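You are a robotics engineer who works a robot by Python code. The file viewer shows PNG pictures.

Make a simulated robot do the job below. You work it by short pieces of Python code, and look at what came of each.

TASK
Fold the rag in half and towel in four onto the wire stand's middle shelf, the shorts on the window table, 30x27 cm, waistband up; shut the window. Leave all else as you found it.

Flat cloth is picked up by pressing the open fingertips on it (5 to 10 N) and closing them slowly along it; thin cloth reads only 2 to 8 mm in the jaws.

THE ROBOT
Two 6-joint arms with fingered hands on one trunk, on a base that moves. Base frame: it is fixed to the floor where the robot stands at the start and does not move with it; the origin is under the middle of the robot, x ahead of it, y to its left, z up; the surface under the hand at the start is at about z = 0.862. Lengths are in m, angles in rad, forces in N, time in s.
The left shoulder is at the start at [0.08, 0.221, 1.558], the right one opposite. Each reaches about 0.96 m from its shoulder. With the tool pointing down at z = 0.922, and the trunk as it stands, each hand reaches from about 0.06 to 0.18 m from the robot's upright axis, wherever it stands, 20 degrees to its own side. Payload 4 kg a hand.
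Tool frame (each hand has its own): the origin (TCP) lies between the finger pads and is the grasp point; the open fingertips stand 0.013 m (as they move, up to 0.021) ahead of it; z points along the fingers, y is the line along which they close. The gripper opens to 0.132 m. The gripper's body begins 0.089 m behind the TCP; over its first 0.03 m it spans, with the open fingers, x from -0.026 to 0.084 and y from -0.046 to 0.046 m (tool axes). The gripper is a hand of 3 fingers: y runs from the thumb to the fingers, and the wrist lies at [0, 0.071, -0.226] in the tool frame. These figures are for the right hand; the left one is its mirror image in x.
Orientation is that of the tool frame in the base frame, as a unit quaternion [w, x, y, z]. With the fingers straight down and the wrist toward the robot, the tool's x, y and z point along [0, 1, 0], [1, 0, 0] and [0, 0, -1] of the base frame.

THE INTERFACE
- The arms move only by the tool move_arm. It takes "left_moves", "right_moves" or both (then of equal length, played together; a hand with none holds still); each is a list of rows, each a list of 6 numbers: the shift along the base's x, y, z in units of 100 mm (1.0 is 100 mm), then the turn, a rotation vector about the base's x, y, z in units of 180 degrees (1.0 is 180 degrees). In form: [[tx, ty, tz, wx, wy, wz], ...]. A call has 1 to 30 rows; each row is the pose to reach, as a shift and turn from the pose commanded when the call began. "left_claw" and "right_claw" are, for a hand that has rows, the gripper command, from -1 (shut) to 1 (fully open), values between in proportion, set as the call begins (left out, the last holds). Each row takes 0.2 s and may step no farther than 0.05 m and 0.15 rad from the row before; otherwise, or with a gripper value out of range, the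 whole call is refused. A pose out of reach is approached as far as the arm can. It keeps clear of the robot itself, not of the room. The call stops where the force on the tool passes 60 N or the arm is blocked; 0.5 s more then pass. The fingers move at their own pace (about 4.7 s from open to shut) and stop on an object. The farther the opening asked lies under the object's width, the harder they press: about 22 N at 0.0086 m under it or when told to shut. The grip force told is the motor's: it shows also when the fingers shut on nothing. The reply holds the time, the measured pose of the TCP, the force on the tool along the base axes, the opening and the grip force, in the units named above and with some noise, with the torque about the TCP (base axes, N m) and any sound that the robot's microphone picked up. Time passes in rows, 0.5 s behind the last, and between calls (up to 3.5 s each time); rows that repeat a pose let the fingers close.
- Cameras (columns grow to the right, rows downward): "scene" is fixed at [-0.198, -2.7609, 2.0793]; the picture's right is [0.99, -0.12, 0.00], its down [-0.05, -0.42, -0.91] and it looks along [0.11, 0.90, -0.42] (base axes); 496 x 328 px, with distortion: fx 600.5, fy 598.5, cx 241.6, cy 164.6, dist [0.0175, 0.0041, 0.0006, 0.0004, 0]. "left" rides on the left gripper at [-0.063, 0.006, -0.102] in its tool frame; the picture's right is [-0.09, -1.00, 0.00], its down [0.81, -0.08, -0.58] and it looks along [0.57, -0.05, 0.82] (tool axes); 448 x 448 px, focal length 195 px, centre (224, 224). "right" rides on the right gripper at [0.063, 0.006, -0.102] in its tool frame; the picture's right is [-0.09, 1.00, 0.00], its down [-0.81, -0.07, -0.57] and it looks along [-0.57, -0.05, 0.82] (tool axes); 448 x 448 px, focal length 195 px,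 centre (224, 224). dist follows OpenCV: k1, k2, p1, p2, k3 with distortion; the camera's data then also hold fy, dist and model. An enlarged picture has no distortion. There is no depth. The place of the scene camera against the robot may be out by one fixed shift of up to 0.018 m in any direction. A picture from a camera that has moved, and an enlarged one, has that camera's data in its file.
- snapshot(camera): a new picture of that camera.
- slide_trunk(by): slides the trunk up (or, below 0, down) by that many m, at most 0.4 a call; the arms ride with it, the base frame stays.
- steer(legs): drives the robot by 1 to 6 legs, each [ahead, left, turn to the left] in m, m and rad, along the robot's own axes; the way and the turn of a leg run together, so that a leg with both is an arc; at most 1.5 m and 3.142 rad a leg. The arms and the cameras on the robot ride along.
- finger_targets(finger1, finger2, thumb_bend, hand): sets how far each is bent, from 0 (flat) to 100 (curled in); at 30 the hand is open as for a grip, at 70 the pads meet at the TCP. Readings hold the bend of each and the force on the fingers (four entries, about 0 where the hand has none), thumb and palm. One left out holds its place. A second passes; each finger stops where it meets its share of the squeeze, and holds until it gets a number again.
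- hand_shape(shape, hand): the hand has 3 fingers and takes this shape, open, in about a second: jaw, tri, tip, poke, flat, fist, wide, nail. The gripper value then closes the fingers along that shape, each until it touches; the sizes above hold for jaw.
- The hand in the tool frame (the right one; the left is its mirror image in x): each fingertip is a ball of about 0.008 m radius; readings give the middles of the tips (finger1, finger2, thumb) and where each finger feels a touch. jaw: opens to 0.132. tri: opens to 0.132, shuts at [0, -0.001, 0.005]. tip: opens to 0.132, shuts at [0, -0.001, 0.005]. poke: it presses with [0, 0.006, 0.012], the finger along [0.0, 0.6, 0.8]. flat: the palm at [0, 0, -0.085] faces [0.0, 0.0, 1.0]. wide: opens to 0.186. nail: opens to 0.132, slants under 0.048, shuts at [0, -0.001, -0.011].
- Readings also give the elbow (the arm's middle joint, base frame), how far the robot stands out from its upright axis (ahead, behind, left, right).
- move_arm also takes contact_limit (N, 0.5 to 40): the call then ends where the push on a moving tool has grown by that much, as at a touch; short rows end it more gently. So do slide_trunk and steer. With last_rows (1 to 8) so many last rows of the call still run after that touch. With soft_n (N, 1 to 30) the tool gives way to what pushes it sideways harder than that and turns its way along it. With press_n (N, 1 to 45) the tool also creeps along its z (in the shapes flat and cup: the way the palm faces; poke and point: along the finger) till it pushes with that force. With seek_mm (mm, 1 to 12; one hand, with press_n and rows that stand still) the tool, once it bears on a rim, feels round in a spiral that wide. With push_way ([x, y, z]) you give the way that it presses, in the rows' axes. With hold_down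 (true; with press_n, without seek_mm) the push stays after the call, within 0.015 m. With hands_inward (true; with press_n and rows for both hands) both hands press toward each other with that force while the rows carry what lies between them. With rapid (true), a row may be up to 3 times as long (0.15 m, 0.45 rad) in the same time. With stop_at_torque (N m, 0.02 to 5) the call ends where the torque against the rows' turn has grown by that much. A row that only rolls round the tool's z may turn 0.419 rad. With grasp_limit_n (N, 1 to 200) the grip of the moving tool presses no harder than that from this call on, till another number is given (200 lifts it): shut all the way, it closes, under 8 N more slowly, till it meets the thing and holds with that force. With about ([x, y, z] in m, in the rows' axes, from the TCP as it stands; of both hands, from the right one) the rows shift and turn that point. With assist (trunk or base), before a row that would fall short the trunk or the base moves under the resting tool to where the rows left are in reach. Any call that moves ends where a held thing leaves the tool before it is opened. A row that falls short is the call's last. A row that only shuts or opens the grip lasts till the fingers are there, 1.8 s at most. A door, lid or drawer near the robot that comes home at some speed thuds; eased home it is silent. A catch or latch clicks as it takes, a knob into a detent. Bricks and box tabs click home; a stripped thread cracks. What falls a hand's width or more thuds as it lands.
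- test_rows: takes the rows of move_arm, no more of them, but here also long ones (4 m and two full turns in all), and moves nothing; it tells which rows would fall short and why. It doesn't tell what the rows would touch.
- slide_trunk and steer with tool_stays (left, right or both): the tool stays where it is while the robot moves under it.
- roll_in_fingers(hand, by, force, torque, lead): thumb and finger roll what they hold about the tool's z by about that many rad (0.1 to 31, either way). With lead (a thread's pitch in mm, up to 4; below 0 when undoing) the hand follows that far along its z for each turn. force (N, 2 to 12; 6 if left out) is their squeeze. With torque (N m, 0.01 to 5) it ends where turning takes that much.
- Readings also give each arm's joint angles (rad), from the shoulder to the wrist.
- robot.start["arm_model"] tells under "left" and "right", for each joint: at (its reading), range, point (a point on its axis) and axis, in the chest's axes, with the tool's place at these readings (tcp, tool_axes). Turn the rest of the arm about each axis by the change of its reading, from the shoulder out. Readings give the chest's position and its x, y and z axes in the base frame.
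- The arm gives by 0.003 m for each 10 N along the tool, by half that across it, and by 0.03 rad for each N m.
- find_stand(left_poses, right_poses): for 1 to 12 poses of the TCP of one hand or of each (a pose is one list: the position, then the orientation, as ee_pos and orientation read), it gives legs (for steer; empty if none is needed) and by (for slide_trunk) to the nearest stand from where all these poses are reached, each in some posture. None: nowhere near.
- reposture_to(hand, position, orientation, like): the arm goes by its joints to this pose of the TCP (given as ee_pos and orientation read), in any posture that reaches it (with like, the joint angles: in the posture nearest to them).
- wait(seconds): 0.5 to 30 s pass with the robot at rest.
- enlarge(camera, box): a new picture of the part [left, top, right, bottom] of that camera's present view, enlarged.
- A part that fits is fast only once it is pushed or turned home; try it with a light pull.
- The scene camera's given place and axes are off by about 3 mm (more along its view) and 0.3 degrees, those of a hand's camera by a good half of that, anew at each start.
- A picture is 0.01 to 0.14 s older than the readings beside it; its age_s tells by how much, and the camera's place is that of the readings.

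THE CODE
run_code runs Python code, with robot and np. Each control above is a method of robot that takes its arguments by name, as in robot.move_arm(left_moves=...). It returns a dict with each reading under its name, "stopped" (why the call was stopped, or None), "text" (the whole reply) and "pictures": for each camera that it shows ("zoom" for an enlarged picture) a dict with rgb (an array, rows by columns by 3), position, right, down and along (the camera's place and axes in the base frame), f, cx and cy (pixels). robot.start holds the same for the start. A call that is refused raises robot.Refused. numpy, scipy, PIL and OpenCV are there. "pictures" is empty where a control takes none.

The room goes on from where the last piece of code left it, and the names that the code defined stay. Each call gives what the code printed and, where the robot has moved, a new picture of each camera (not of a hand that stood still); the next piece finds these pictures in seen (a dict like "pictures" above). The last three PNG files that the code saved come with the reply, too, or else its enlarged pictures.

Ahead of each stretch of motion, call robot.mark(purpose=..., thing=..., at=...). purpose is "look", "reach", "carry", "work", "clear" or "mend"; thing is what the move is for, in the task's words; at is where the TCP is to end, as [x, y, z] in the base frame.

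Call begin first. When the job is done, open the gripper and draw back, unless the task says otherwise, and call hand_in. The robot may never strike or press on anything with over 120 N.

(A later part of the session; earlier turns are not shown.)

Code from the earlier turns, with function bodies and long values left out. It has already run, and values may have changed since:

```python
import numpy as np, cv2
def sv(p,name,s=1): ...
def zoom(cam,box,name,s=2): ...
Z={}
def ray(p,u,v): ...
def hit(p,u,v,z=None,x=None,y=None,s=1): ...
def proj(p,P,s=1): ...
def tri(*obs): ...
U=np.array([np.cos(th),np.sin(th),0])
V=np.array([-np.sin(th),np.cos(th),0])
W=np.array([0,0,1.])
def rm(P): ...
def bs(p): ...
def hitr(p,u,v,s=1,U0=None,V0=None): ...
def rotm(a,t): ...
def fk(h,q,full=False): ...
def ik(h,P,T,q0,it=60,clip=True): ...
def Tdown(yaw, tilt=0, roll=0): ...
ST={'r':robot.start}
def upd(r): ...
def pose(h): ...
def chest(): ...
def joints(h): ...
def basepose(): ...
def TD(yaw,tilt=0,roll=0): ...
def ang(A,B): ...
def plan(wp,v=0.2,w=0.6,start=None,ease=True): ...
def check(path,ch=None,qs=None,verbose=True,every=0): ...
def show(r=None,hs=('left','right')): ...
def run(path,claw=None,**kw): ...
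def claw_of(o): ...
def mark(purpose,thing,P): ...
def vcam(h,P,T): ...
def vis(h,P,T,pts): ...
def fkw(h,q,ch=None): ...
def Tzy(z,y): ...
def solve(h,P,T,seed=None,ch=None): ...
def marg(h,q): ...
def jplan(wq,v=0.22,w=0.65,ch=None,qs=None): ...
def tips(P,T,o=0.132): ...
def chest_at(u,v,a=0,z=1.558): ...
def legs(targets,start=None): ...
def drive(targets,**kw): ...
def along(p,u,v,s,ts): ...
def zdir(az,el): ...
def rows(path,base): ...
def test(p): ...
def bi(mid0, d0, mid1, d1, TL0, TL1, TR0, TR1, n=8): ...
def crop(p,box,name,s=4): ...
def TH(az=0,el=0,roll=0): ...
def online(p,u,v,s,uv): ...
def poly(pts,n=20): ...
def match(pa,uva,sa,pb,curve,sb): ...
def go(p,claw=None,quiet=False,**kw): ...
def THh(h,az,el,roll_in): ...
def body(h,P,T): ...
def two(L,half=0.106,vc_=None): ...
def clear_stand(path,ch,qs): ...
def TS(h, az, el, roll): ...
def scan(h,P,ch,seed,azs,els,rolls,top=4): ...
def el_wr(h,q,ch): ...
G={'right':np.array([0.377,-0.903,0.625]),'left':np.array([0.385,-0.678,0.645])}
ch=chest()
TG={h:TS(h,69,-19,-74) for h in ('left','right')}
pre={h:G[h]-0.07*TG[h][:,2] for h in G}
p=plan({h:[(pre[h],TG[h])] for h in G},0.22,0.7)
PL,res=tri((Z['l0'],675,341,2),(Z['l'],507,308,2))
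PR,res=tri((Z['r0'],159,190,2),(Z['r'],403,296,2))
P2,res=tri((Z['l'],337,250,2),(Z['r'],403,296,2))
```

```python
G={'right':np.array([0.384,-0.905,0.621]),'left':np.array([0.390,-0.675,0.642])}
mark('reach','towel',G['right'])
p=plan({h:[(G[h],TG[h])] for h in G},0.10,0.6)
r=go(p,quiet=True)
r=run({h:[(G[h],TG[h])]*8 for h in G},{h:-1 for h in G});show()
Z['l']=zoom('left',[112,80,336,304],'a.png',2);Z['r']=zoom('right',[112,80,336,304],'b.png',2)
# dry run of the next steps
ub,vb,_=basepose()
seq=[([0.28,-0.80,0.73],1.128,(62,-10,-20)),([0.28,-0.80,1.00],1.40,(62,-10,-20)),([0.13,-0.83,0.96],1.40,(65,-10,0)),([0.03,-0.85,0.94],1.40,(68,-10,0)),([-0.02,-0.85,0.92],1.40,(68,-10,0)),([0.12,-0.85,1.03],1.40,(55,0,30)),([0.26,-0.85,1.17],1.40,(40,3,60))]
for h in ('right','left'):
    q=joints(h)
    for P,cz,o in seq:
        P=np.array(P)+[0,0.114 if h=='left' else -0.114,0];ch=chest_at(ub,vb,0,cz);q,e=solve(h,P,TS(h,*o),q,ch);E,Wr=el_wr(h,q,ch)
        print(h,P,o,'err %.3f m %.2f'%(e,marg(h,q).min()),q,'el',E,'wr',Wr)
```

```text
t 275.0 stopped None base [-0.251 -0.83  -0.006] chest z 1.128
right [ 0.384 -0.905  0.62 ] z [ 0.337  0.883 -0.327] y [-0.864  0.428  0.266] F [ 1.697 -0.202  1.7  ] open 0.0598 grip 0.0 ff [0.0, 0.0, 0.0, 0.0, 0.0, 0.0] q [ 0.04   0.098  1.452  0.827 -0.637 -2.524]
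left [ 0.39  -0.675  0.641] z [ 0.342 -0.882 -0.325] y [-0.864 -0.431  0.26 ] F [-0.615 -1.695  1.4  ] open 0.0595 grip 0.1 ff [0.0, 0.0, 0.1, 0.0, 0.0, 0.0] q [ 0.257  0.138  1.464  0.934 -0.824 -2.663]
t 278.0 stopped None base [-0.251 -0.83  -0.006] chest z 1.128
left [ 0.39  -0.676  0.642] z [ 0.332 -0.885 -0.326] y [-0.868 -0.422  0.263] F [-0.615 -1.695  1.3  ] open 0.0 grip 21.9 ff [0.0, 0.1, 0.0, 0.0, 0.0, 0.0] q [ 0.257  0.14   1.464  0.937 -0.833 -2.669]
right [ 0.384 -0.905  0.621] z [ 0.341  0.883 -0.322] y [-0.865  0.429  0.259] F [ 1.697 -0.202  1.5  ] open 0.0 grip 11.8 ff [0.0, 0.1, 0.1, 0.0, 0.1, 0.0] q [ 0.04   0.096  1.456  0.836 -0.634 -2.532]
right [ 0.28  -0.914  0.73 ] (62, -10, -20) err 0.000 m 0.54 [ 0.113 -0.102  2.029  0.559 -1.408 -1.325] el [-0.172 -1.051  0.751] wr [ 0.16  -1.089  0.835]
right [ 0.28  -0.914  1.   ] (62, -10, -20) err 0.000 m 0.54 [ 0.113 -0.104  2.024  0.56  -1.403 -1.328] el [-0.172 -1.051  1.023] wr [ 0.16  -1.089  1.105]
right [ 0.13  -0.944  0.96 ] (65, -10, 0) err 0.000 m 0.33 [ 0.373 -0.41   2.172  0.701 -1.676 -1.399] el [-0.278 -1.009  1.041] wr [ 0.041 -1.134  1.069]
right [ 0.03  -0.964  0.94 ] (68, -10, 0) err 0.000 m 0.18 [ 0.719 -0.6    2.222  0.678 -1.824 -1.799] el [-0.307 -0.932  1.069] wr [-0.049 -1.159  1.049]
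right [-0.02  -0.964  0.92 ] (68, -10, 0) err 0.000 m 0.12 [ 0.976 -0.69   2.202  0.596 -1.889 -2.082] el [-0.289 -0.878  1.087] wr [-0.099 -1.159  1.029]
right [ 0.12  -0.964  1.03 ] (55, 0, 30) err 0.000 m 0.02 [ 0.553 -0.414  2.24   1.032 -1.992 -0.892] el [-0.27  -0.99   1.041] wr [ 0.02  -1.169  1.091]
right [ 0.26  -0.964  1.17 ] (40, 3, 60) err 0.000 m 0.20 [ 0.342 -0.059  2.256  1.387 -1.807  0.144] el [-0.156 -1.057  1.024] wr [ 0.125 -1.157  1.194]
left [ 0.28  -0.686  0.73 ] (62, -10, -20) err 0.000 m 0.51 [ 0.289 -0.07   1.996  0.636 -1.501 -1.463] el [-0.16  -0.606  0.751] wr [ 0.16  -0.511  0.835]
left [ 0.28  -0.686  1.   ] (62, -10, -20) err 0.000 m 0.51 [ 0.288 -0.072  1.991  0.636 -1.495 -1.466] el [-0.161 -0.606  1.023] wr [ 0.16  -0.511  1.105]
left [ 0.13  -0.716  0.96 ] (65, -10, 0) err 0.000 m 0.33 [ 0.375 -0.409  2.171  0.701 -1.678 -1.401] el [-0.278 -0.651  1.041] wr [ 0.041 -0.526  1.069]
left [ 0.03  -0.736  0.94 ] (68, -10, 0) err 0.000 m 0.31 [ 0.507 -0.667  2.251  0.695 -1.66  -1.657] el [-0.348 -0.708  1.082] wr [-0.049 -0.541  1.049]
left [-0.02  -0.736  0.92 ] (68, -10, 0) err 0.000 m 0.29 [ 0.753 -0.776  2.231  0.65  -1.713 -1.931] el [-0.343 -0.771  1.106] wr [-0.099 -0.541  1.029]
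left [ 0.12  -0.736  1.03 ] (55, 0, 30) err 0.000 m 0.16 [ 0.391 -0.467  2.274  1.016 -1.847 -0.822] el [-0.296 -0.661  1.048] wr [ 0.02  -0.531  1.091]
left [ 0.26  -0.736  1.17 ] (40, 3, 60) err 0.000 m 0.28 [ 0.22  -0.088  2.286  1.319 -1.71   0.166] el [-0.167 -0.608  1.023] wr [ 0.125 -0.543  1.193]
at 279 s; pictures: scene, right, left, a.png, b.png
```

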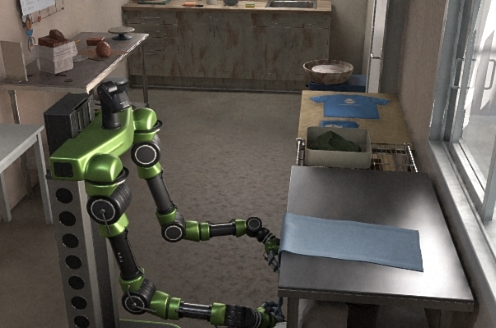

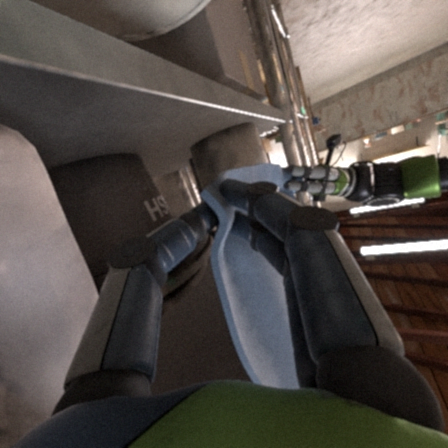

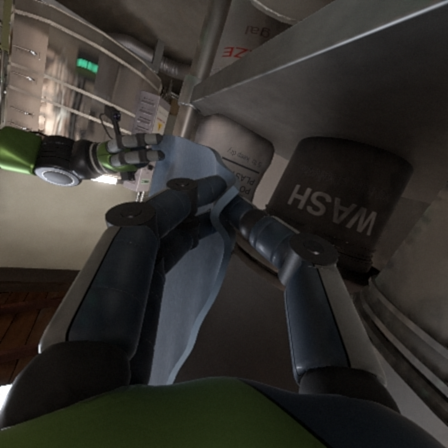

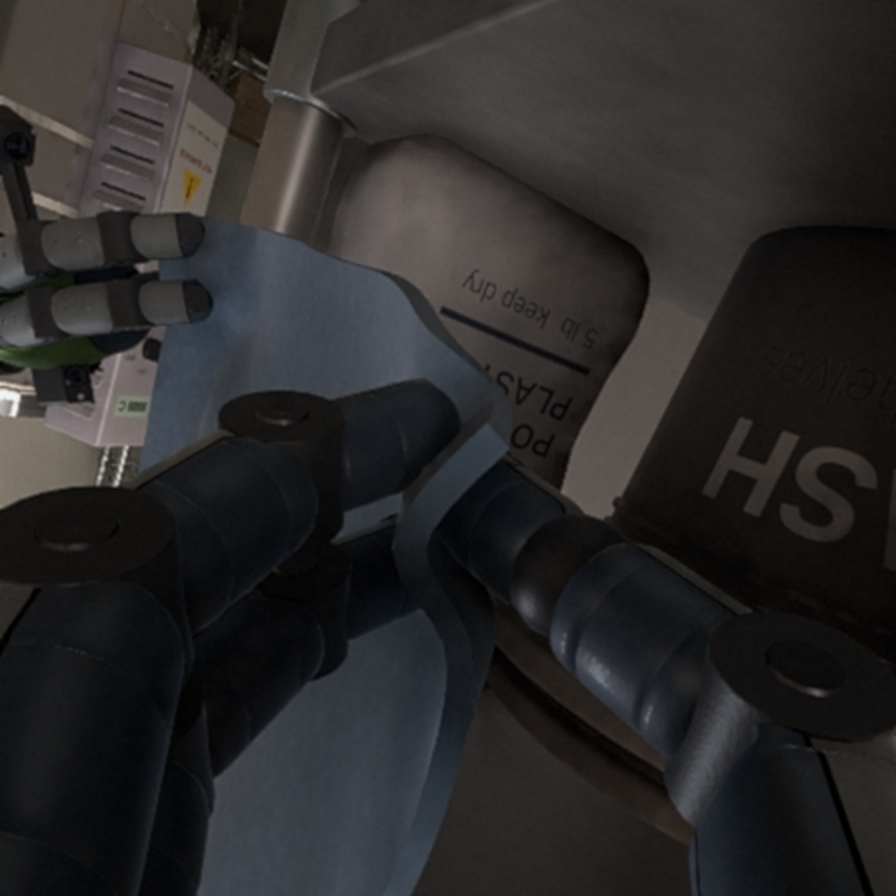

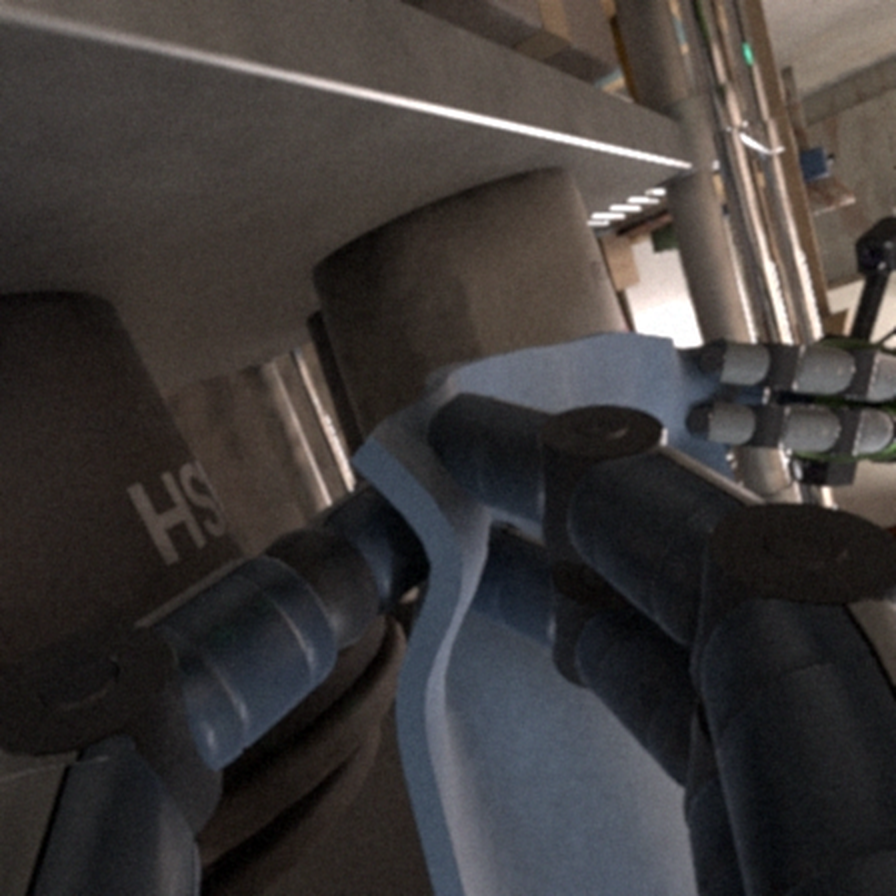

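```python
def pair(L,half):
    return {h:[([u,v+(half if h=='left' else -half),z],TS(h,*o)) for u,v,z,o in L] for h in ('left','right')}
HW=0.115
mark('work','towel',[0.04,-0.955,0.95])
p=plan(pair([(0.335,-0.795,0.68,(66,-14,-50)),(0.27,-0.805,0.745,(62,-10,-15))],HW),0.18,0.7)
r=go(p,quiet=True)
r=upd(robot.slide_trunk(by=0.27));show()
p=plan(pair([(0.15,-0.825,0.975,(65,-10,-2)),(0.045,-0.84,0.95,(68,-10,0))],HW),0.16,0.6)
r=go(p)
Z['s']=zoom('scene',[190,170,445,328],'c.png',2)
```

```text
t 281.5 stopped None base [-0.251 -0.83  -0.006] chest z 1.128
left [ 0.269 -0.691  0.745] z [ 0.464 -0.867 -0.181] y [-0.146 -0.276  0.95 ] F [-0.193 -4.68   0.6  ] open 0.0 grip 22.1 ff [0.0, 0.1, 0.1, 0.0, 0.0, 0.1] q [ 0.304 -0.082  2.066  0.642 -1.611 -1.368]
right [ 0.269 -0.919  0.745] z [ 0.456  0.872 -0.177] y [-0.147  0.27   0.951] F [2.03  3.482 1.4  ] open 0.0 grip 22.0 ff [0.0, 0.0, 0.0, 0.1, 0.0, 0.1] q [ 0.122 -0.105  2.086  0.581 -1.522 -1.246]
t 285.4 stopped None base [-0.251 -0.83  -0.006] chest z 1.3979
left [ 0.269 -0.691  1.014] z [ 0.462 -0.869 -0.18 ] y [-0.142 -0.273  0.952] F [-0.461 -4.848  0.8  ] open 0.0 grip 22.1 ff [0.0, 0.0, 0.0, 0.1, 0.0, 0.0] q [ 0.304 -0.082  2.063  0.642 -1.611 -1.368]
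right [ 0.269 -0.919  1.014] z [ 0.456  0.872 -0.177] y [-0.147  0.27   0.951] F [2.225 3.53  1.2  ] open 0.0 grip 22.1 ff [0.0, 0.0, 0.0, 0.0, 0.0, 0.0] q [ 0.124 -0.105  2.084  0.581 -1.522 -1.248]
left 9 rows worst 0.0001 margin 0.27 jump 0.08 q [ 0.551 -0.611  2.261  0.697 -1.736 -1.643] elbow [-0.328 -0.709  1.069] wrist [-0.034 -0.53   1.059]
right 9 rows worst 0.0000 margin 0.23 jump 0.09 q [ 0.592 -0.585  2.249  0.696 -1.78  -1.675] elbow [-0.318 -0.956  1.064] wrist [-0.034 -1.15   1.059]
Traceback (most recent call last):
  File "code102", line 9, in <module>
    r=go(p)
  File "code69", line 9, in go
    if 'every row is in reach' not in t: raise RuntimeError(t[:500])
                                         ^^^^^^^^^^^^^^^^^^^^^^^^^^^
RuntimeError: left hand would fall short: row 6, 7, 8, 9 (row 6: the arm would meet the robot's body; short by 0.017 m and 0.017 rad; no clear posture reaches the last pose from here; it does with the base 0.0 m ahead and 0.1 to the left; it does with the tool turned by [0.524, 0.07, 0.0] rad about the base axes; with assist the robot looks for a place from which the rows are in reach)
right hand would fall short: row 6, 7, 8, 9 (row 6: the arm would meet the robot's body; short by 0.025 m and 0.017 rad; no c
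at 285 s; pictures: scene, right, left
```

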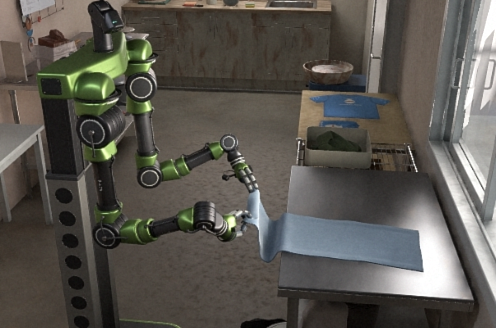

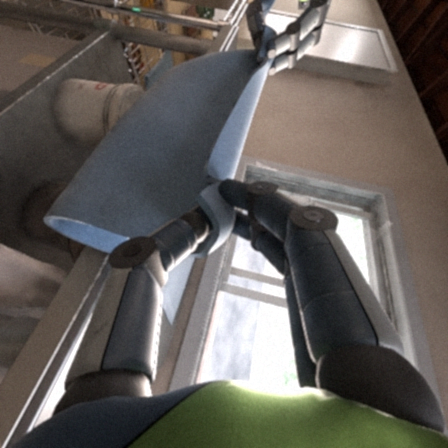

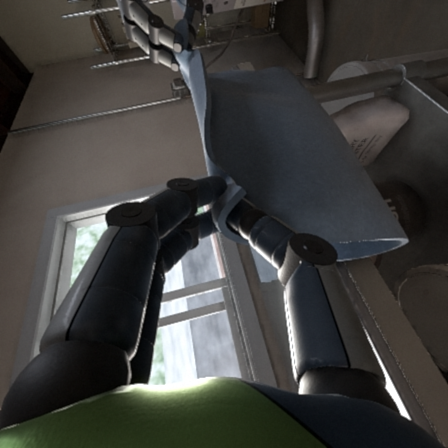

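```python
s=seen['scene']
print('grey table leg',rm(hit(s,55,220,z=0)),'other leg',rm(hit(s,11,219,z=0)))
print('corner top',online(s,47,125,1,rm(hit(s,55,220,z=0))[:2]))
for zt in (0.75,0.8): print([rm(hit(s,*uv,z=zt)) for uv in [(47,125),(0,163)]])
print([l for l in ST['r']['text'].split('\n') if 'stands out' in l or 'behind' in l])
Z['s']=zoom('scene',[0,100,260,328],'c.png',2)
Z['s2']=zoom('scene',[215,170,445,328],'b.png',2)
```

```text
grey table leg [-1.222  0.644  0.   ] other leg [-1.525  0.622  0.   ]
corner top [-1.187  0.661  0.69 ]
[array([-1.116,  0.516,  0.75 ]), array([-1.135, -0.04 ,  0.75 ])]
[array([-1.057,  0.394,  0.8  ]), array([-1.075, -0.141,  0.8  ])]
['stands out: [0.54, 0.29, 0.38, 0.32]']
at 285 s; pictures: c.png, b.png
```

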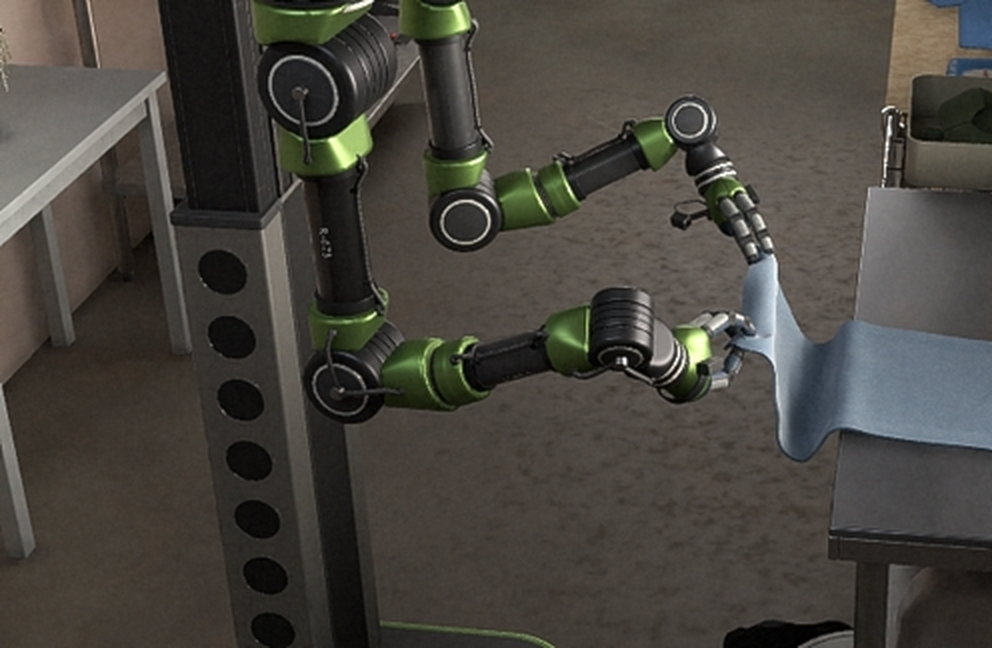

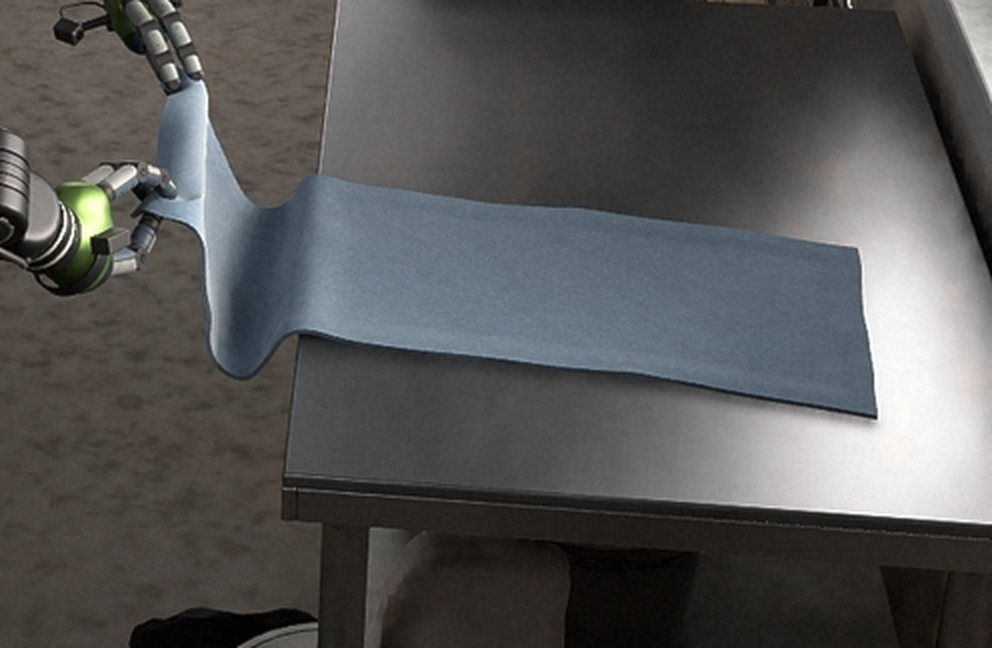

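```python
HW=0.113
mark('work','towel',[0.08,-0.975,1.17])
p=plan(pair([(0.25,-0.835,1.17,(41,3,52))],HW),0.18,0.65)
r=go(p)
r=drive([(-0.422,-0.857,0)]);show()
Z['s']=zoom('scene',[170,150,400,302],'c.png',2)
```

```text
left 11 rows worst 0.0000 margin 0.15 jump 0.16 q [ 0.287 -0.091  2.322  1.278 -1.791  0.059] elbow [-0.167 -0.612  1.021] wrist [ 0.115 -0.531  1.202]
right 11 rows worst 0.0000 margin 0.19 jump 0.15 q [ 0.28  -0.083  2.314  1.281 -1.793  0.059] elbow [-0.166 -1.057  1.021] wrist [ 0.115 -1.139  1.202]
t 288.1 stopped None base [-0.251 -0.83  -0.006] chest z 1.3979
left [ 0.251 -0.722  1.17 ] z [ 0.751 -0.658  0.053] y [0.493 0.613 0.617] F [-0.813 -2.567  0.3  ] open 0.0 grip 21.6 ff [0.1, 0.1, 0.0, 0.0, 0.0, 0.0] q [ 0.295 -0.098  2.334  1.283 -1.798  0.056]
right [ 0.251 -0.948  1.171] z [0.755 0.654 0.049] y [ 0.493 -0.614  0.616] F [3.455 2.287 2.2  ] open 0.0 grip 22.0 ff [0.0, 0.0, 0.1, 0.0, 0.0, 0.1] q [ 0.283 -0.089  2.33   1.281 -1.798  0.065]
t 290.3 stopped None base [-0.415 -0.862  0.001] chest z 1.398
left [ 0.079 -0.746  1.171] z [ 0.754 -0.654  0.056] y [0.489 0.616 0.618] F [-0.427 -2.884  0.3  ] open 0.0 grip 21.2 ff [0.0, 0.0, 0.0, 0.1, 0.0, 0.0] q [ 0.295 -0.098  2.334  1.286 -1.798  0.056]
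right [ 0.081 -0.973  1.171] z [0.751 0.659 0.052] y [ 0.494 -0.611  0.619] F [3.093 2.507 1.9  ] open 0.0 grip 22.1 ff [0.0, 0.0, 0.0, 0.0, 0.0, 0.2] q [ 0.283 -0.089  2.33   1.281 -1.798  0.063]
at 291 s; pictures: scene, right, left, c.png
```

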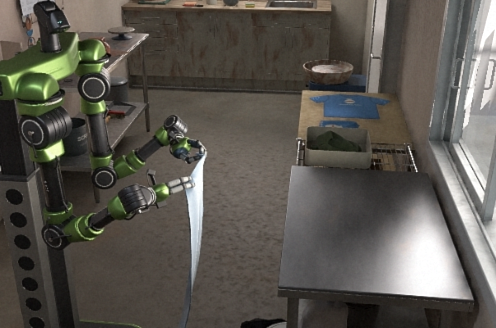

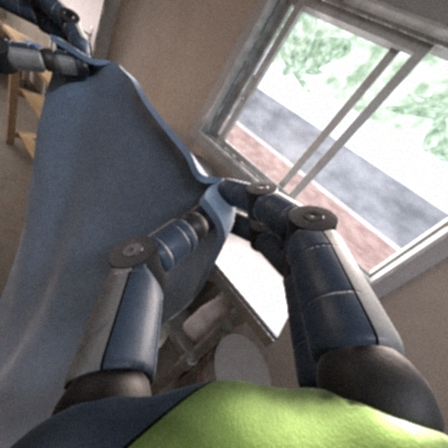

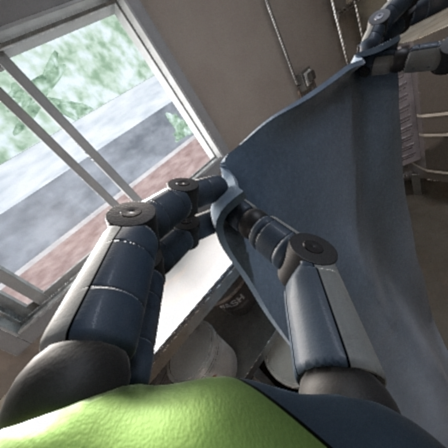

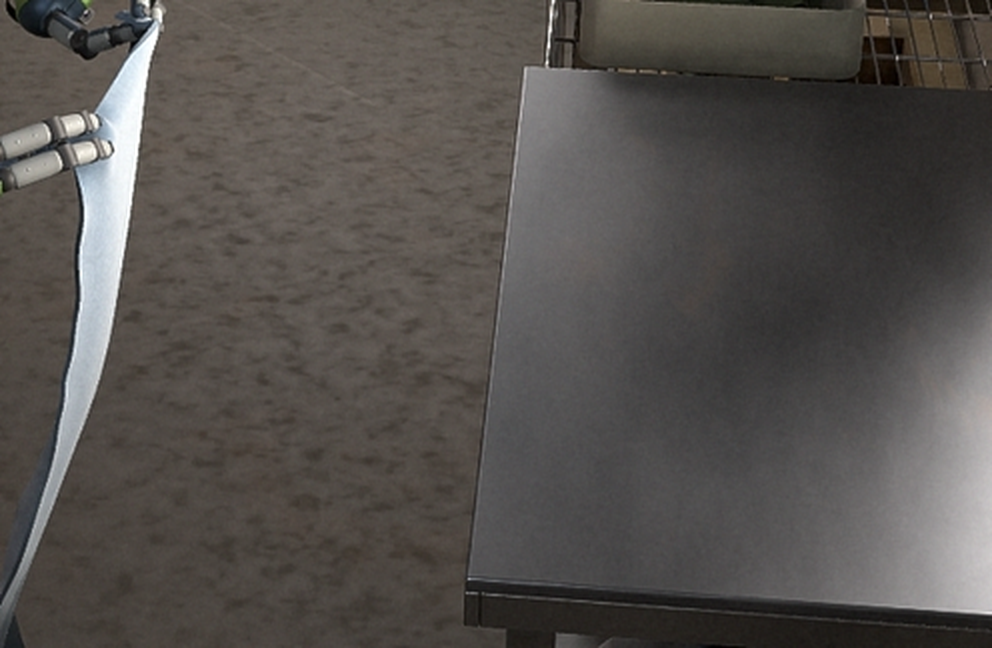

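```python
Z['s']=zoom('scene',[100,110,330,328],'c.png',2)
chp=chest_at(-0.12,-0.857,0,1.398)
def dry(seq,half,vc_,cz=1.398):
    for h in ('right','left'):
        q=joints(h)
        for (u,z),ub,o in seq:
            P=np.array([u,vc_+(half if h=='left' else -half),z]);ch=chest_at(ub,vc_,0,cz);q,e=solve(h,P,TS(h,*o),q,ch);E,Wr=el_wr(h,q,ch)
            if h=='right': print(h,P,o,'err %.3f m %.2f'%(e,marg(h,q).min()),q,'el',E,'wr',Wr)
dry([((0.17,1.40),-0.415,(38,8,68)),((0.26,1.72),-0.415,(35,12,78)),((0.555,1.72),-0.12,(35,12,78)),((0.79,1.71),-0.12,(30,15,80)),((0.62,1.60),-0.12,(36,10,78)),((0.48,1.52),-0.12,(42,10,78)),((0.39,1.43),-0.12,(43,12,78)),((0.34,1.28),-0.12,(42,12,75)),((0.45,1.25),-0.12,(38,0,85)),((0.57,1.19),-0.12,(34,-18,98)),((0.68,1.07),-0.12,(30,-36,110)),((0.725,0.94),-0.12,(28,-47,116))],0.113,-0.857)
```

```text
right [ 0.17 -0.97  1.4 ] (38, 8, 68) err 0.000 m 0.31 [ 0.225  0.512  2.26   1.488 -1.681  0.812] el [-0.124 -1.126  1.09 ] wr [ 0.031 -1.162  1.395]
right [ 0.26 -0.97  1.72] (35, 12, 78) err 0.000 m 0.48 [ 0.169  1.351  1.655  1.465 -1.528  1.143] el [ 0.034 -1.141  1.354] wr [ 0.116 -1.155  1.687]
right [ 0.555 -0.97   1.72 ] (35, 12, 78) err 0.000 m 0.48 [ 0.169  1.351  1.655  1.465 -1.528  1.143] el [ 0.329 -1.141  1.354] wr [ 0.411 -1.155  1.687]
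right [ 0.79 -0.97  1.71] (30, 15, 80) err 0.005 m 0.07 [ 0.092  1.892  0.11   1.542 -1.285  0.123] el [ 0.302 -1.11   1.553] wr [ 0.628 -1.14   1.661]
right [ 0.62 -0.97  1.6 ] (36, 10, 78) err 0.767 m 0.00 [ 0.154  2.164  0.035  1.571 -1.706 -2.53 ] el [ 0.246 -1.122  1.639] wr [ 0.542 -1.168  1.81 ]
right [ 0.48 -0.97  1.52] (42, 10, 78) err 0.764 m 0.00 [ 0.214  2.164  0.035  1.592 -1.888 -3.002] el [ 0.243 -1.139  1.639] wr [ 0.535 -1.203  1.81 ]
right [ 0.39 -0.97  1.43] (43, 12, 78) err 0.804 m 0.00 [ 0.233  2.164  0.035  1.182 -1.8   -3.002] el [ 0.242 -1.145  1.639] wr [ 0.533 -1.214  1.81 ]
right [ 0.34 -0.97  1.28] (42, 12, 75) err 0.889 m 0.00 [ 0.22   2.164  0.035  1.121 -1.327 -3.002] el [ 0.243 -1.141  1.639] wr [ 0.534 -1.206  1.81 ]
right [ 0.45 -0.97  1.25] (38, 0, 85) err 0.930 m 0.00 [ 0.201  2.164  0.035  2.087 -1.568 -3.002] el [ 0.244 -1.136  1.639] wr [ 0.537 -1.195  1.81 ]
right [ 0.57 -0.97  1.19] (34, -18, 98) err 0.812 m 0.00 [ 0.11   2.164  0.035  1.344 -1.194 -3.002] el [ 0.248 -1.11   1.639] wr [ 0.545 -1.142  1.81 ]
right [ 0.68 -0.97  1.07] (30, -36, 110) err 0.871 m 0.00 [ 0.093  2.164  0.035  1.485 -1.44  -3.002] el [ 0.248 -1.105  1.639] wr [ 0.546 -1.133  1.81 ]
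right [ 0.725 -0.97   0.94 ] (28, -47, 116) err 0.953 m 0.00 [ 0.082  2.164  0.035  1.446 -1.515 -3.002] el [ 0.249 -1.101  1.639] wr [ 0.547 -1.126  1.81 ]
at 295 s; pictures: c.png
```

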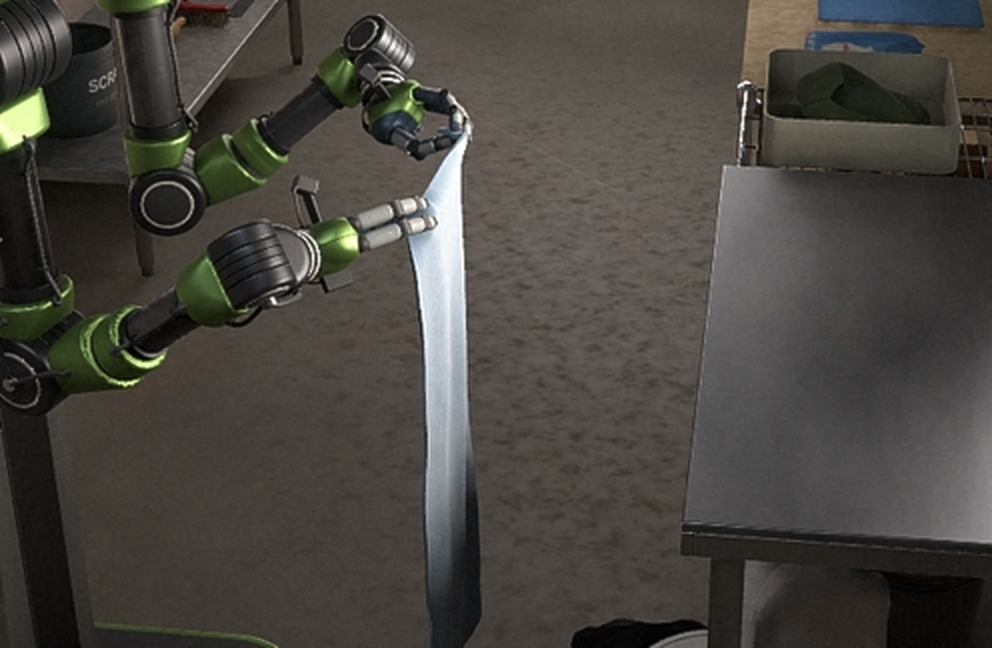

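```python
def dry(seq,half,vc_,cz=1.398,seed=(0.2,0.8,1.6,1.45,-1.5,0.9)):
    for h in ('right',):
        for (u,z),ub,o in seq:
            P=np.array([u,vc_+(half if h=='left' else -half),z]);ch=chest_at(ub,vc_,0,cz);q,e=solve(h,P,TS(h,*o),np.array(seed),ch);E,Wr=el_wr(h,q,ch)
            print(h,P,o,'err %.3f m %.2f'%(e,marg(h,q).min()),q,'el',E,'wr',Wr)
dry([((0.775,1.715),-0.10,(33,20,80)),((0.785,1.715),-0.10,(33,22,75)),((0.62,1.60),-0.10,(38,12,78)),((0.48,1.52),-0.10,(43,10,78)),((0.39,1.43),-0.10,(45,12,80)),((0.35,1.28),-0.10,(44,14,78)),((0.45,1.25),-0.10,(38,0,85)),((0.57,1.19),-0.10,(34,-18,98)),((0.68,1.07),-0.10,(30,-36,110)),((0.725,0.94),-0.10,(28,-47,116))],0.113,-0.857)
```

```text
right [ 0.775 -0.97   1.715] (33, 20, 80) err 0.000 m 0.55 [ 0.104  1.614  0.677  1.563 -1.321  0.349] el [ 0.351 -1.117  1.452] wr [ 0.631 -1.146  1.649]
right [ 0.785 -0.97   1.715] (33, 22, 75) err 0.000 m 0.51 [ 0.101  1.659  0.568  1.545 -1.318  0.202] el [ 0.348 -1.115  1.469] wr [ 0.641 -1.145  1.647]
right [ 0.62 -0.97  1.6 ] (38, 12, 78) err 0.000 m 0.49 [ 0.165  1.105  1.66   1.524 -1.521  0.9  ] el [ 0.327 -1.136  1.264] wr [ 0.486 -1.162  1.568]
right [ 0.48 -0.97  1.52] (43, 10, 78) err 0.000 m 0.41 [ 0.246  0.805  2.158  1.675 -1.588  1.121] el [ 0.268 -1.15   1.166] wr [ 0.363 -1.174  1.495]
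right [ 0.39 -0.97  1.43] (45, 12, 80) err 0.000 m 0.12 [ 0.318  0.437  2.446  1.796 -1.578  1.051] el [ 0.163 -1.138  1.074] wr [ 0.281 -1.177  1.395]
right [ 0.35 -0.97  1.28] (44, 14, 78) err 0.000 m 0.12 [ 0.358 -0.075  2.444  1.78  -1.695  0.502] el [-0.011 -1.081  1.021] wr [ 0.238 -1.174  1.24 ]
right [ 0.45 -0.97  1.25] (38, 0, 85) err 0.000 m 0.30 [ 0.253  0.13   2.264  1.563 -1.64   0.755] el [ 0.064 -1.099  1.031] wr [ 0.316 -1.164  1.256]
right [ 0.57 -0.97  1.19] (34, -18, 98) err 0.000 m 0.43 [ 0.159  0.36   1.906  1.378 -1.578  1.012] el [ 0.145 -1.104  1.06 ] wr [ 0.429 -1.15   1.25 ]
right [ 0.68 -0.97  1.07] (30, -36, 110) err 0.000 m 0.59 [ 0.085  0.559  1.366  1.21  -1.412  1.082] el [ 0.21  -1.098  1.1  ] wr [ 0.543 -1.126  1.183]
right [ 0.725 -0.97   0.94 ] (28, -47, 116) err 0.000 m 0.72 [ 0.05   0.742  0.754  1.196 -1.207  0.915] el [ 0.261 -1.092  1.147] wr [ 0.599 -1.109  1.084]
at 295 s; pictures: none, as the robot has not moved
```

```python
ub,vb,_=basepose();VC=vb+0.002
mark('mend','towel',[0.775,VC-HW,1.72])
p=plan(pair([(ub+0.57,VC,1.40,(39,9,68)),(ub+0.68,VC,1.66,(36,15,76)),(ub+0.865,VC,1.725,(33,21,78))],HW),0.20,0.6)
r=go(p)
r=drive([(-0.10,-0.857,0)]);show()
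Z['s']=zoom('scene',[270,60,496,300],'c.png',2)
```

```text
left 19 rows worst 0.0002 margin 0.21 jump 0.26 q [ 0.106  1.627  0.667  1.551 -1.322  0.321] elbow [ 0.027 -0.601  1.459] wrist [ 0.306 -0.571  1.658]
right 19 rows worst 0.0002 margin 0.21 jump 0.26 q [ 0.101  1.627  0.669  1.548 -1.319  0.322] elbow [ 0.027 -1.12   1.459] wrist [ 0.306 -1.148  1.658]
t 300.1 stopped None base [-0.415 -0.862  0.001] chest z 1.3979
left [ 0.452 -0.747  1.724] z [ 0.782 -0.515  0.351] y [0.477 0.857 0.194] F [-0.835 -2.057  1.   ] open 0.0 grip 22.0 ff [0.1, 0.1, 0.0, 0.0, 0.0, 0.0] q [ 0.108  1.606  0.745  1.541 -1.332  0.375]
right [ 0.452 -0.972  1.725] z [0.78  0.514 0.358] y [ 0.475 -0.858  0.196] F [3.798 2.989 2.4  ] open 0.0 grip 22.1 ff [0.0, 0.0, 0.0, 0.1, 0.1, 0.1] q [ 0.105  1.602  0.745  1.541 -1.326  0.368]
t 303.4 stopped None base [-0.1   -0.86  -0.002] chest z 1.398
left [ 0.766 -0.742  1.726] z [ 0.782 -0.514  0.353] y [0.475 0.858 0.196] F [ 0.184 -2.014  0.5  ] open 0.0 grip 22.0 ff [0.0, 0.0, 0.0, 0.0, 0.0, 0.1] q [ 0.108  1.604  0.75   1.539 -1.332  0.379]
right [ 0.767 -0.968  1.726] z [0.781 0.511 0.359] y [ 0.473 -0.859  0.196] F [3.969 3.133 2.2  ] open 0.0 grip 22.2 ff [0.1, 0.1, 0.0, 0.1, 0.0, 0.1] q [ 0.105  1.602  0.75   1.541 -1.326  0.372]
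at 304 s; pictures: scene, right, left, c.png
```

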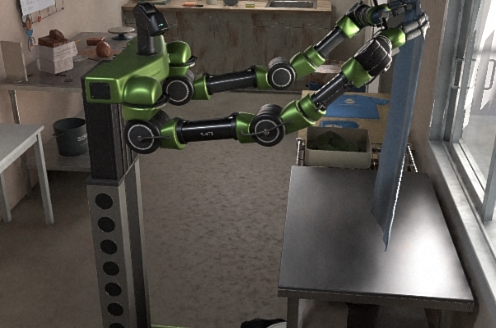

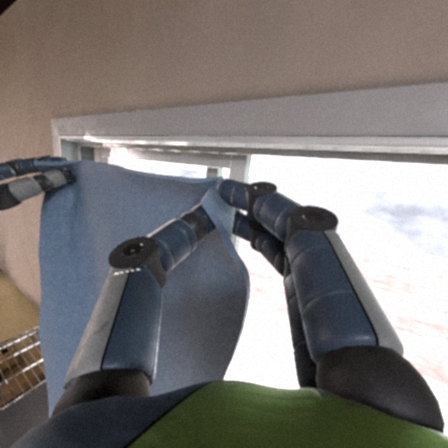

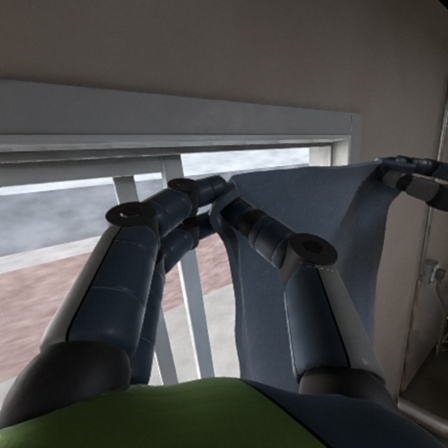

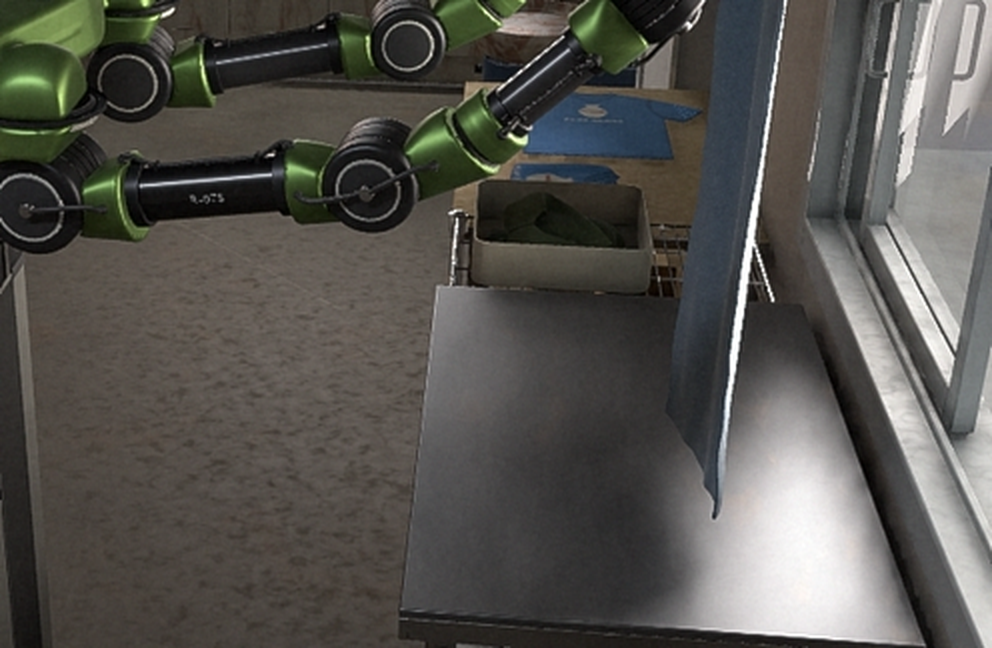

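```python
Z['s']=zoom('scene',[340,185,440,270],'c.png',2)
Z['s_t']=Z['s']
Z['l']=zoom('left',[0,0,448,448],'a.png',2)
```

```text
at 308 s; pictures: c.png, a.png
```

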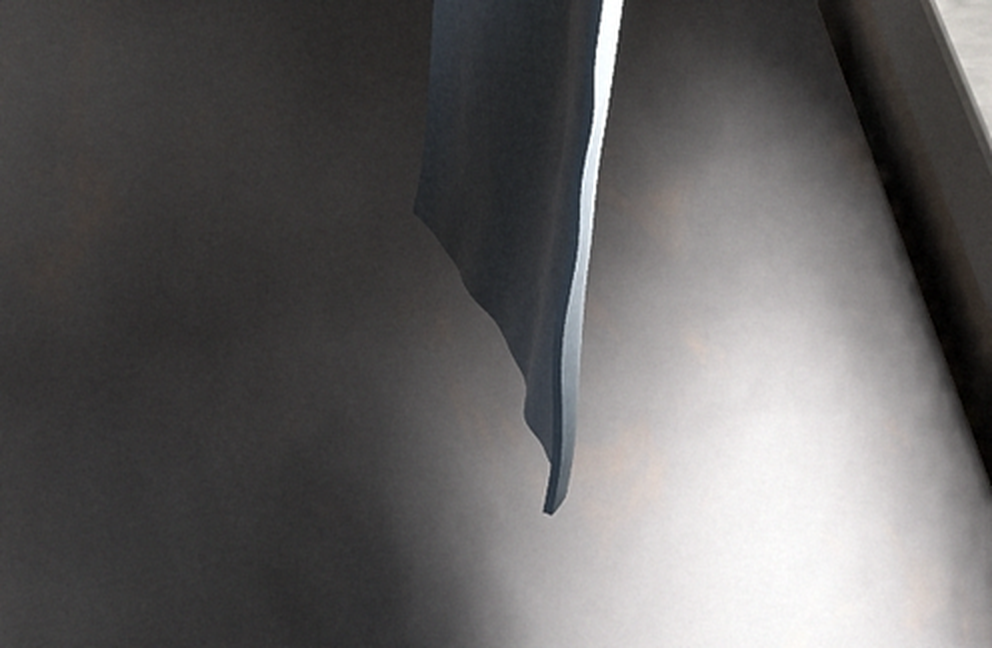

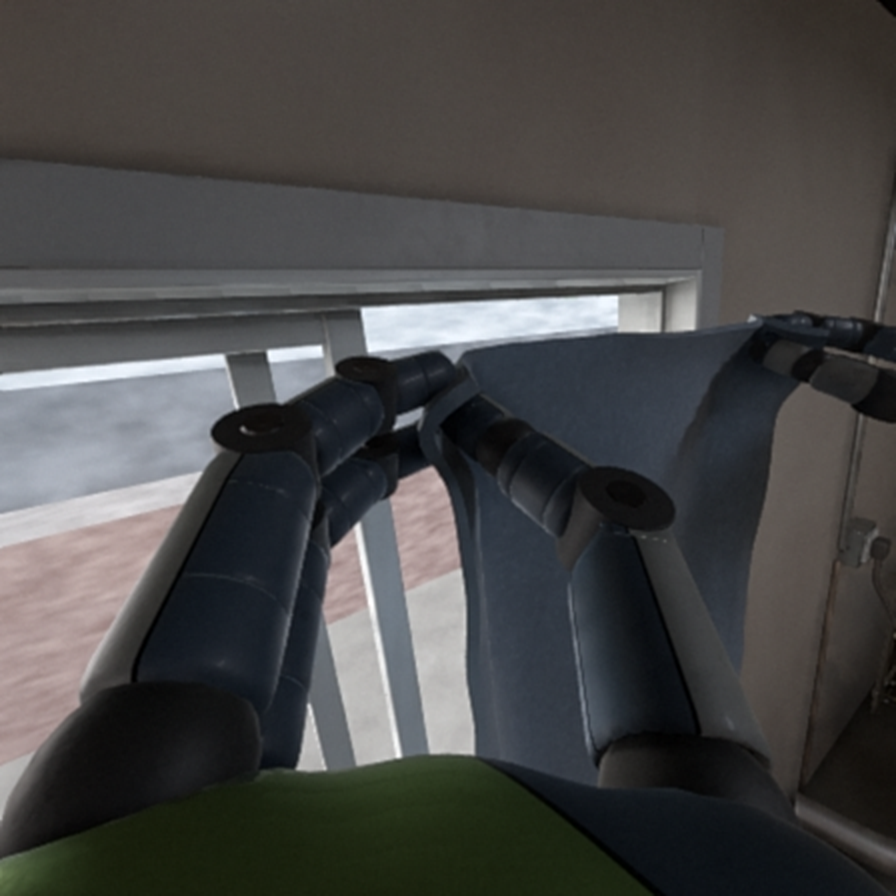

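```python
Z['w_l1']=Z['l'];Z['w_r1']=seen['right']
for V0 in (-0.975,-0.985,-0.995): print(hitr(Z['s'],548,514,2,V0=V0))
for V0 in (-0.715,-0.725,-0.735): print(hitr(Z['s'],415,211,2,V0=V0))
def offs(h,L,mu):
    b=mu*h;s=-b+np.sqrt(b*b+h*h+2*mu*h*L);a=mu*(L-s);return L-s+a*np.arcsinh(s/a)
for h in (0.77,0.75,0.72,0.68,0.62,0.55,0.5,0.45,0.4): print(h,[round(offs(h,0.78,mu),3) for mu in (0.25,0.35,0.5)])
```

```text
[ 0.778 -0.975  0.956]
[ 0.776 -0.985  0.962]
[ 0.774 -0.995  0.969]
[ 0.742 -0.715  0.96 ]
[ 0.74  -0.725  0.965]
[ 0.739 -0.735  0.971]
0.77 [np.float64(0.021), np.float64(0.024), np.float64(0.027)]
0.75 [np.float64(0.057), np.float64(0.063), np.float64(0.07)]
0.72 [np.float64(0.106), np.float64(0.115), np.float64(0.127)]
0.68 [np.float64(0.165), np.float64(0.178), np.float64(0.193)]
0.62 [np.float64(0.248), np.float64(0.264), np.float64(0.282)]
0.55 [np.float64(0.336), np.float64(0.354), np.float64(0.374)]
0.5 [np.float64(0.395), np.float64(0.413), np.float64(0.433)]
0.45 [np.float64(0.45), np.float64(0.469), np.float64(0.488)]
0.4 [np.float64(0.503), np.float64(0.52), np.float64(0.538)]
at 308 s; pictures: none, as the robot has not moved
```

```python
VC=-0.855
mark('work','towel',[0.52,VC-HW,1.515])
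p=plan(pair([(0.797,VC,1.683,(32,21,78)),(0.765,VC,1.660,(33,19,78)),(0.695,VC,1.636,(36,15,78)),(0.61,VC,1.585,(39,12,78)),(0.52,VC,1.515,(42,10,78))],HW),0.12,0.6)
r=go(p)
Z['s']=zoom('scene',[275,175,445,290],'c.png',2)
```

```text
left 17 rows worst 0.0001 margin 0.42 jump 0.24 q [ 0.223  0.826  2.038  1.633 -1.587  1.022] elbow [ 0.272 -0.569  1.172] wrist [ 0.399 -0.54   1.49 ]
right 17 rows worst 0.0001 margin 0.42 jump 0.24 q [ 0.216  0.826  2.039  1.627 -1.586  1.023] elbow [ 0.272 -1.142  1.172] wrist [ 0.399 -1.17   1.49 ]
t 313.3 stopped None base [-0.1   -0.86  -0.002] chest z 1.3979
left [ 0.52  -0.741  1.513] z [ 0.733 -0.658  0.173] y [0.627 0.752 0.205] F [-0.125 -0.751  0.8  ] open 0.0 grip 22.4 ff [0.0, 0.1, 0.0, 0.0, 0.0, 0.1] q [ 0.227  0.82   2.058  1.637 -1.585  1.033]
right [ 0.52  -0.966  1.514] z [0.732 0.659 0.172] y [ 0.629 -0.751  0.2  ] F [3.788 0.927 2.2  ] open 0.0 grip 22.1 ff [0.0, 0.0, 0.1, 0.1, 0.0, 0.0] q [ 0.215  0.822  2.058  1.628 -1.583  1.037]
at 314 s; pictures: scene, right, left, c.png
```

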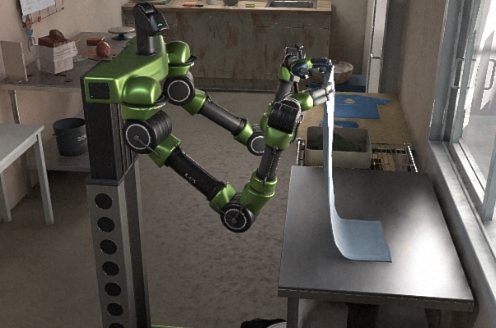

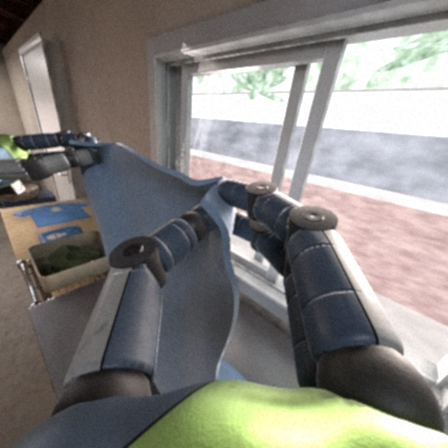

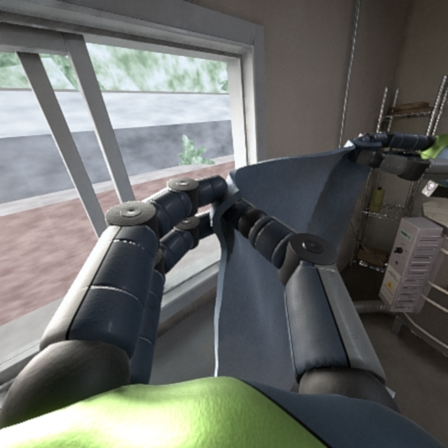

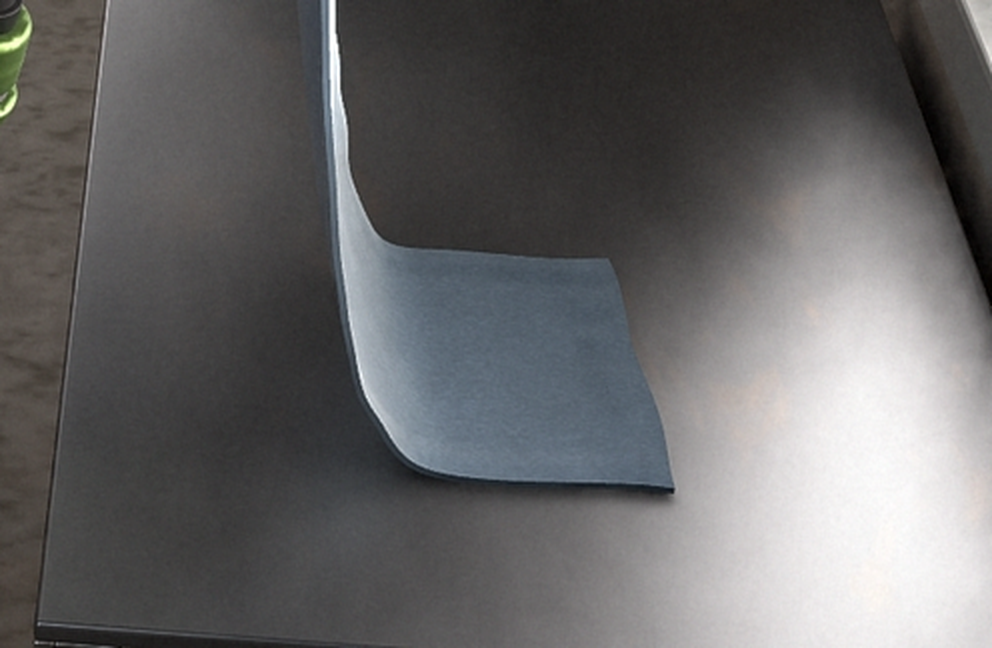

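```python
Z['w_l2']=seen['left'];Z['w_r2']=seen['right']
FL=rm(hit(Z['s'],608,259,z=0.906,s=2));FR=rm(hit(Z['s'],674,489,z=0.906,s=2));print(FL,FR,np.linalg.norm(FL-FR))
print([rm(hit(Z['s'],*uv,z=0.906,s=2)) for uv in [(430,249),(500,254),(470,479),(570,483),(632,350),(655,410)]])
print('table edge',[rm(hit(Z['s'],*uv,z=0.9,s=2)) for uv in [(84,230),(55,490)]])
```

```text
[ 0.752 -0.683  0.906] [ 0.768 -0.959  0.906] 0.27574660327168565
[array([ 0.632, -0.684,  0.906]), array([ 0.679, -0.685,  0.906]), array([ 0.645, -0.962,  0.906]), array([ 0.705, -0.96 ,  0.906]), array([ 0.757, -0.8  ,  0.906]), array([ 0.765, -0.871,  0.906])]
table edge [array([ 0.394, -0.676,  0.9  ]), array([ 0.393, -0.996,  0.9  ])]
at 314 s; pictures: none, as the robot has not moved
```

```python
mark('work','towel',[0.35,-0.826-HW,1.285])
p=plan(pair([(0.455,-0.832,1.487,(43,10,78)),(0.39,-0.826,1.39,(45,12,79)),(0.35,-0.826,1.285,(44,15,78))],HW),0.12,0.6)
r=go(p)
Z['s']=zoom('scene',[265,175,435,290],'c.png',2)
```

```text
left 14 rows worst 0.0001 margin 0.14 jump 0.09 q [ 0.451 -0.037  2.408  1.859 -1.748  0.51 ] elbow [-0.    -0.625  1.022] wrist [ 0.238 -0.509  1.241]
right 14 rows worst 0.0001 margin 0.08 jump 0.10 q [ 0.246 -0.09   2.464  1.709 -1.608  0.483] elbow [-0.018 -1.078  1.021] wrist [ 0.238 -1.143  1.241]
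t 317.7 stopped None base [-0.1   -0.86  -0.002] chest z 1.3979
left [ 0.35  -0.714  1.286] z [ 0.694 -0.671  0.26 ] y [0.643 0.74  0.196] F [-0.49  -0.943  1.6  ] open 0.0 grip 22.1 ff [0.0, 0.1, 0.0, 0.1, 0.0, 0.0] q [ 0.454 -0.042  2.416  1.866 -1.747  0.517]
right [ 0.349 -0.94   1.285] z [0.697 0.669 0.259] y [ 0.637 -0.743  0.205] F [3.814 1.242 2.6  ] open 0.0 grip 22.1 ff [0.0, 0.1, 0.0, 0.0, 0.0, 0.0] q [ 0.251 -0.099  2.475  1.709 -1.609  0.482]
at 318 s; pictures: scene, right, left, c.png
```

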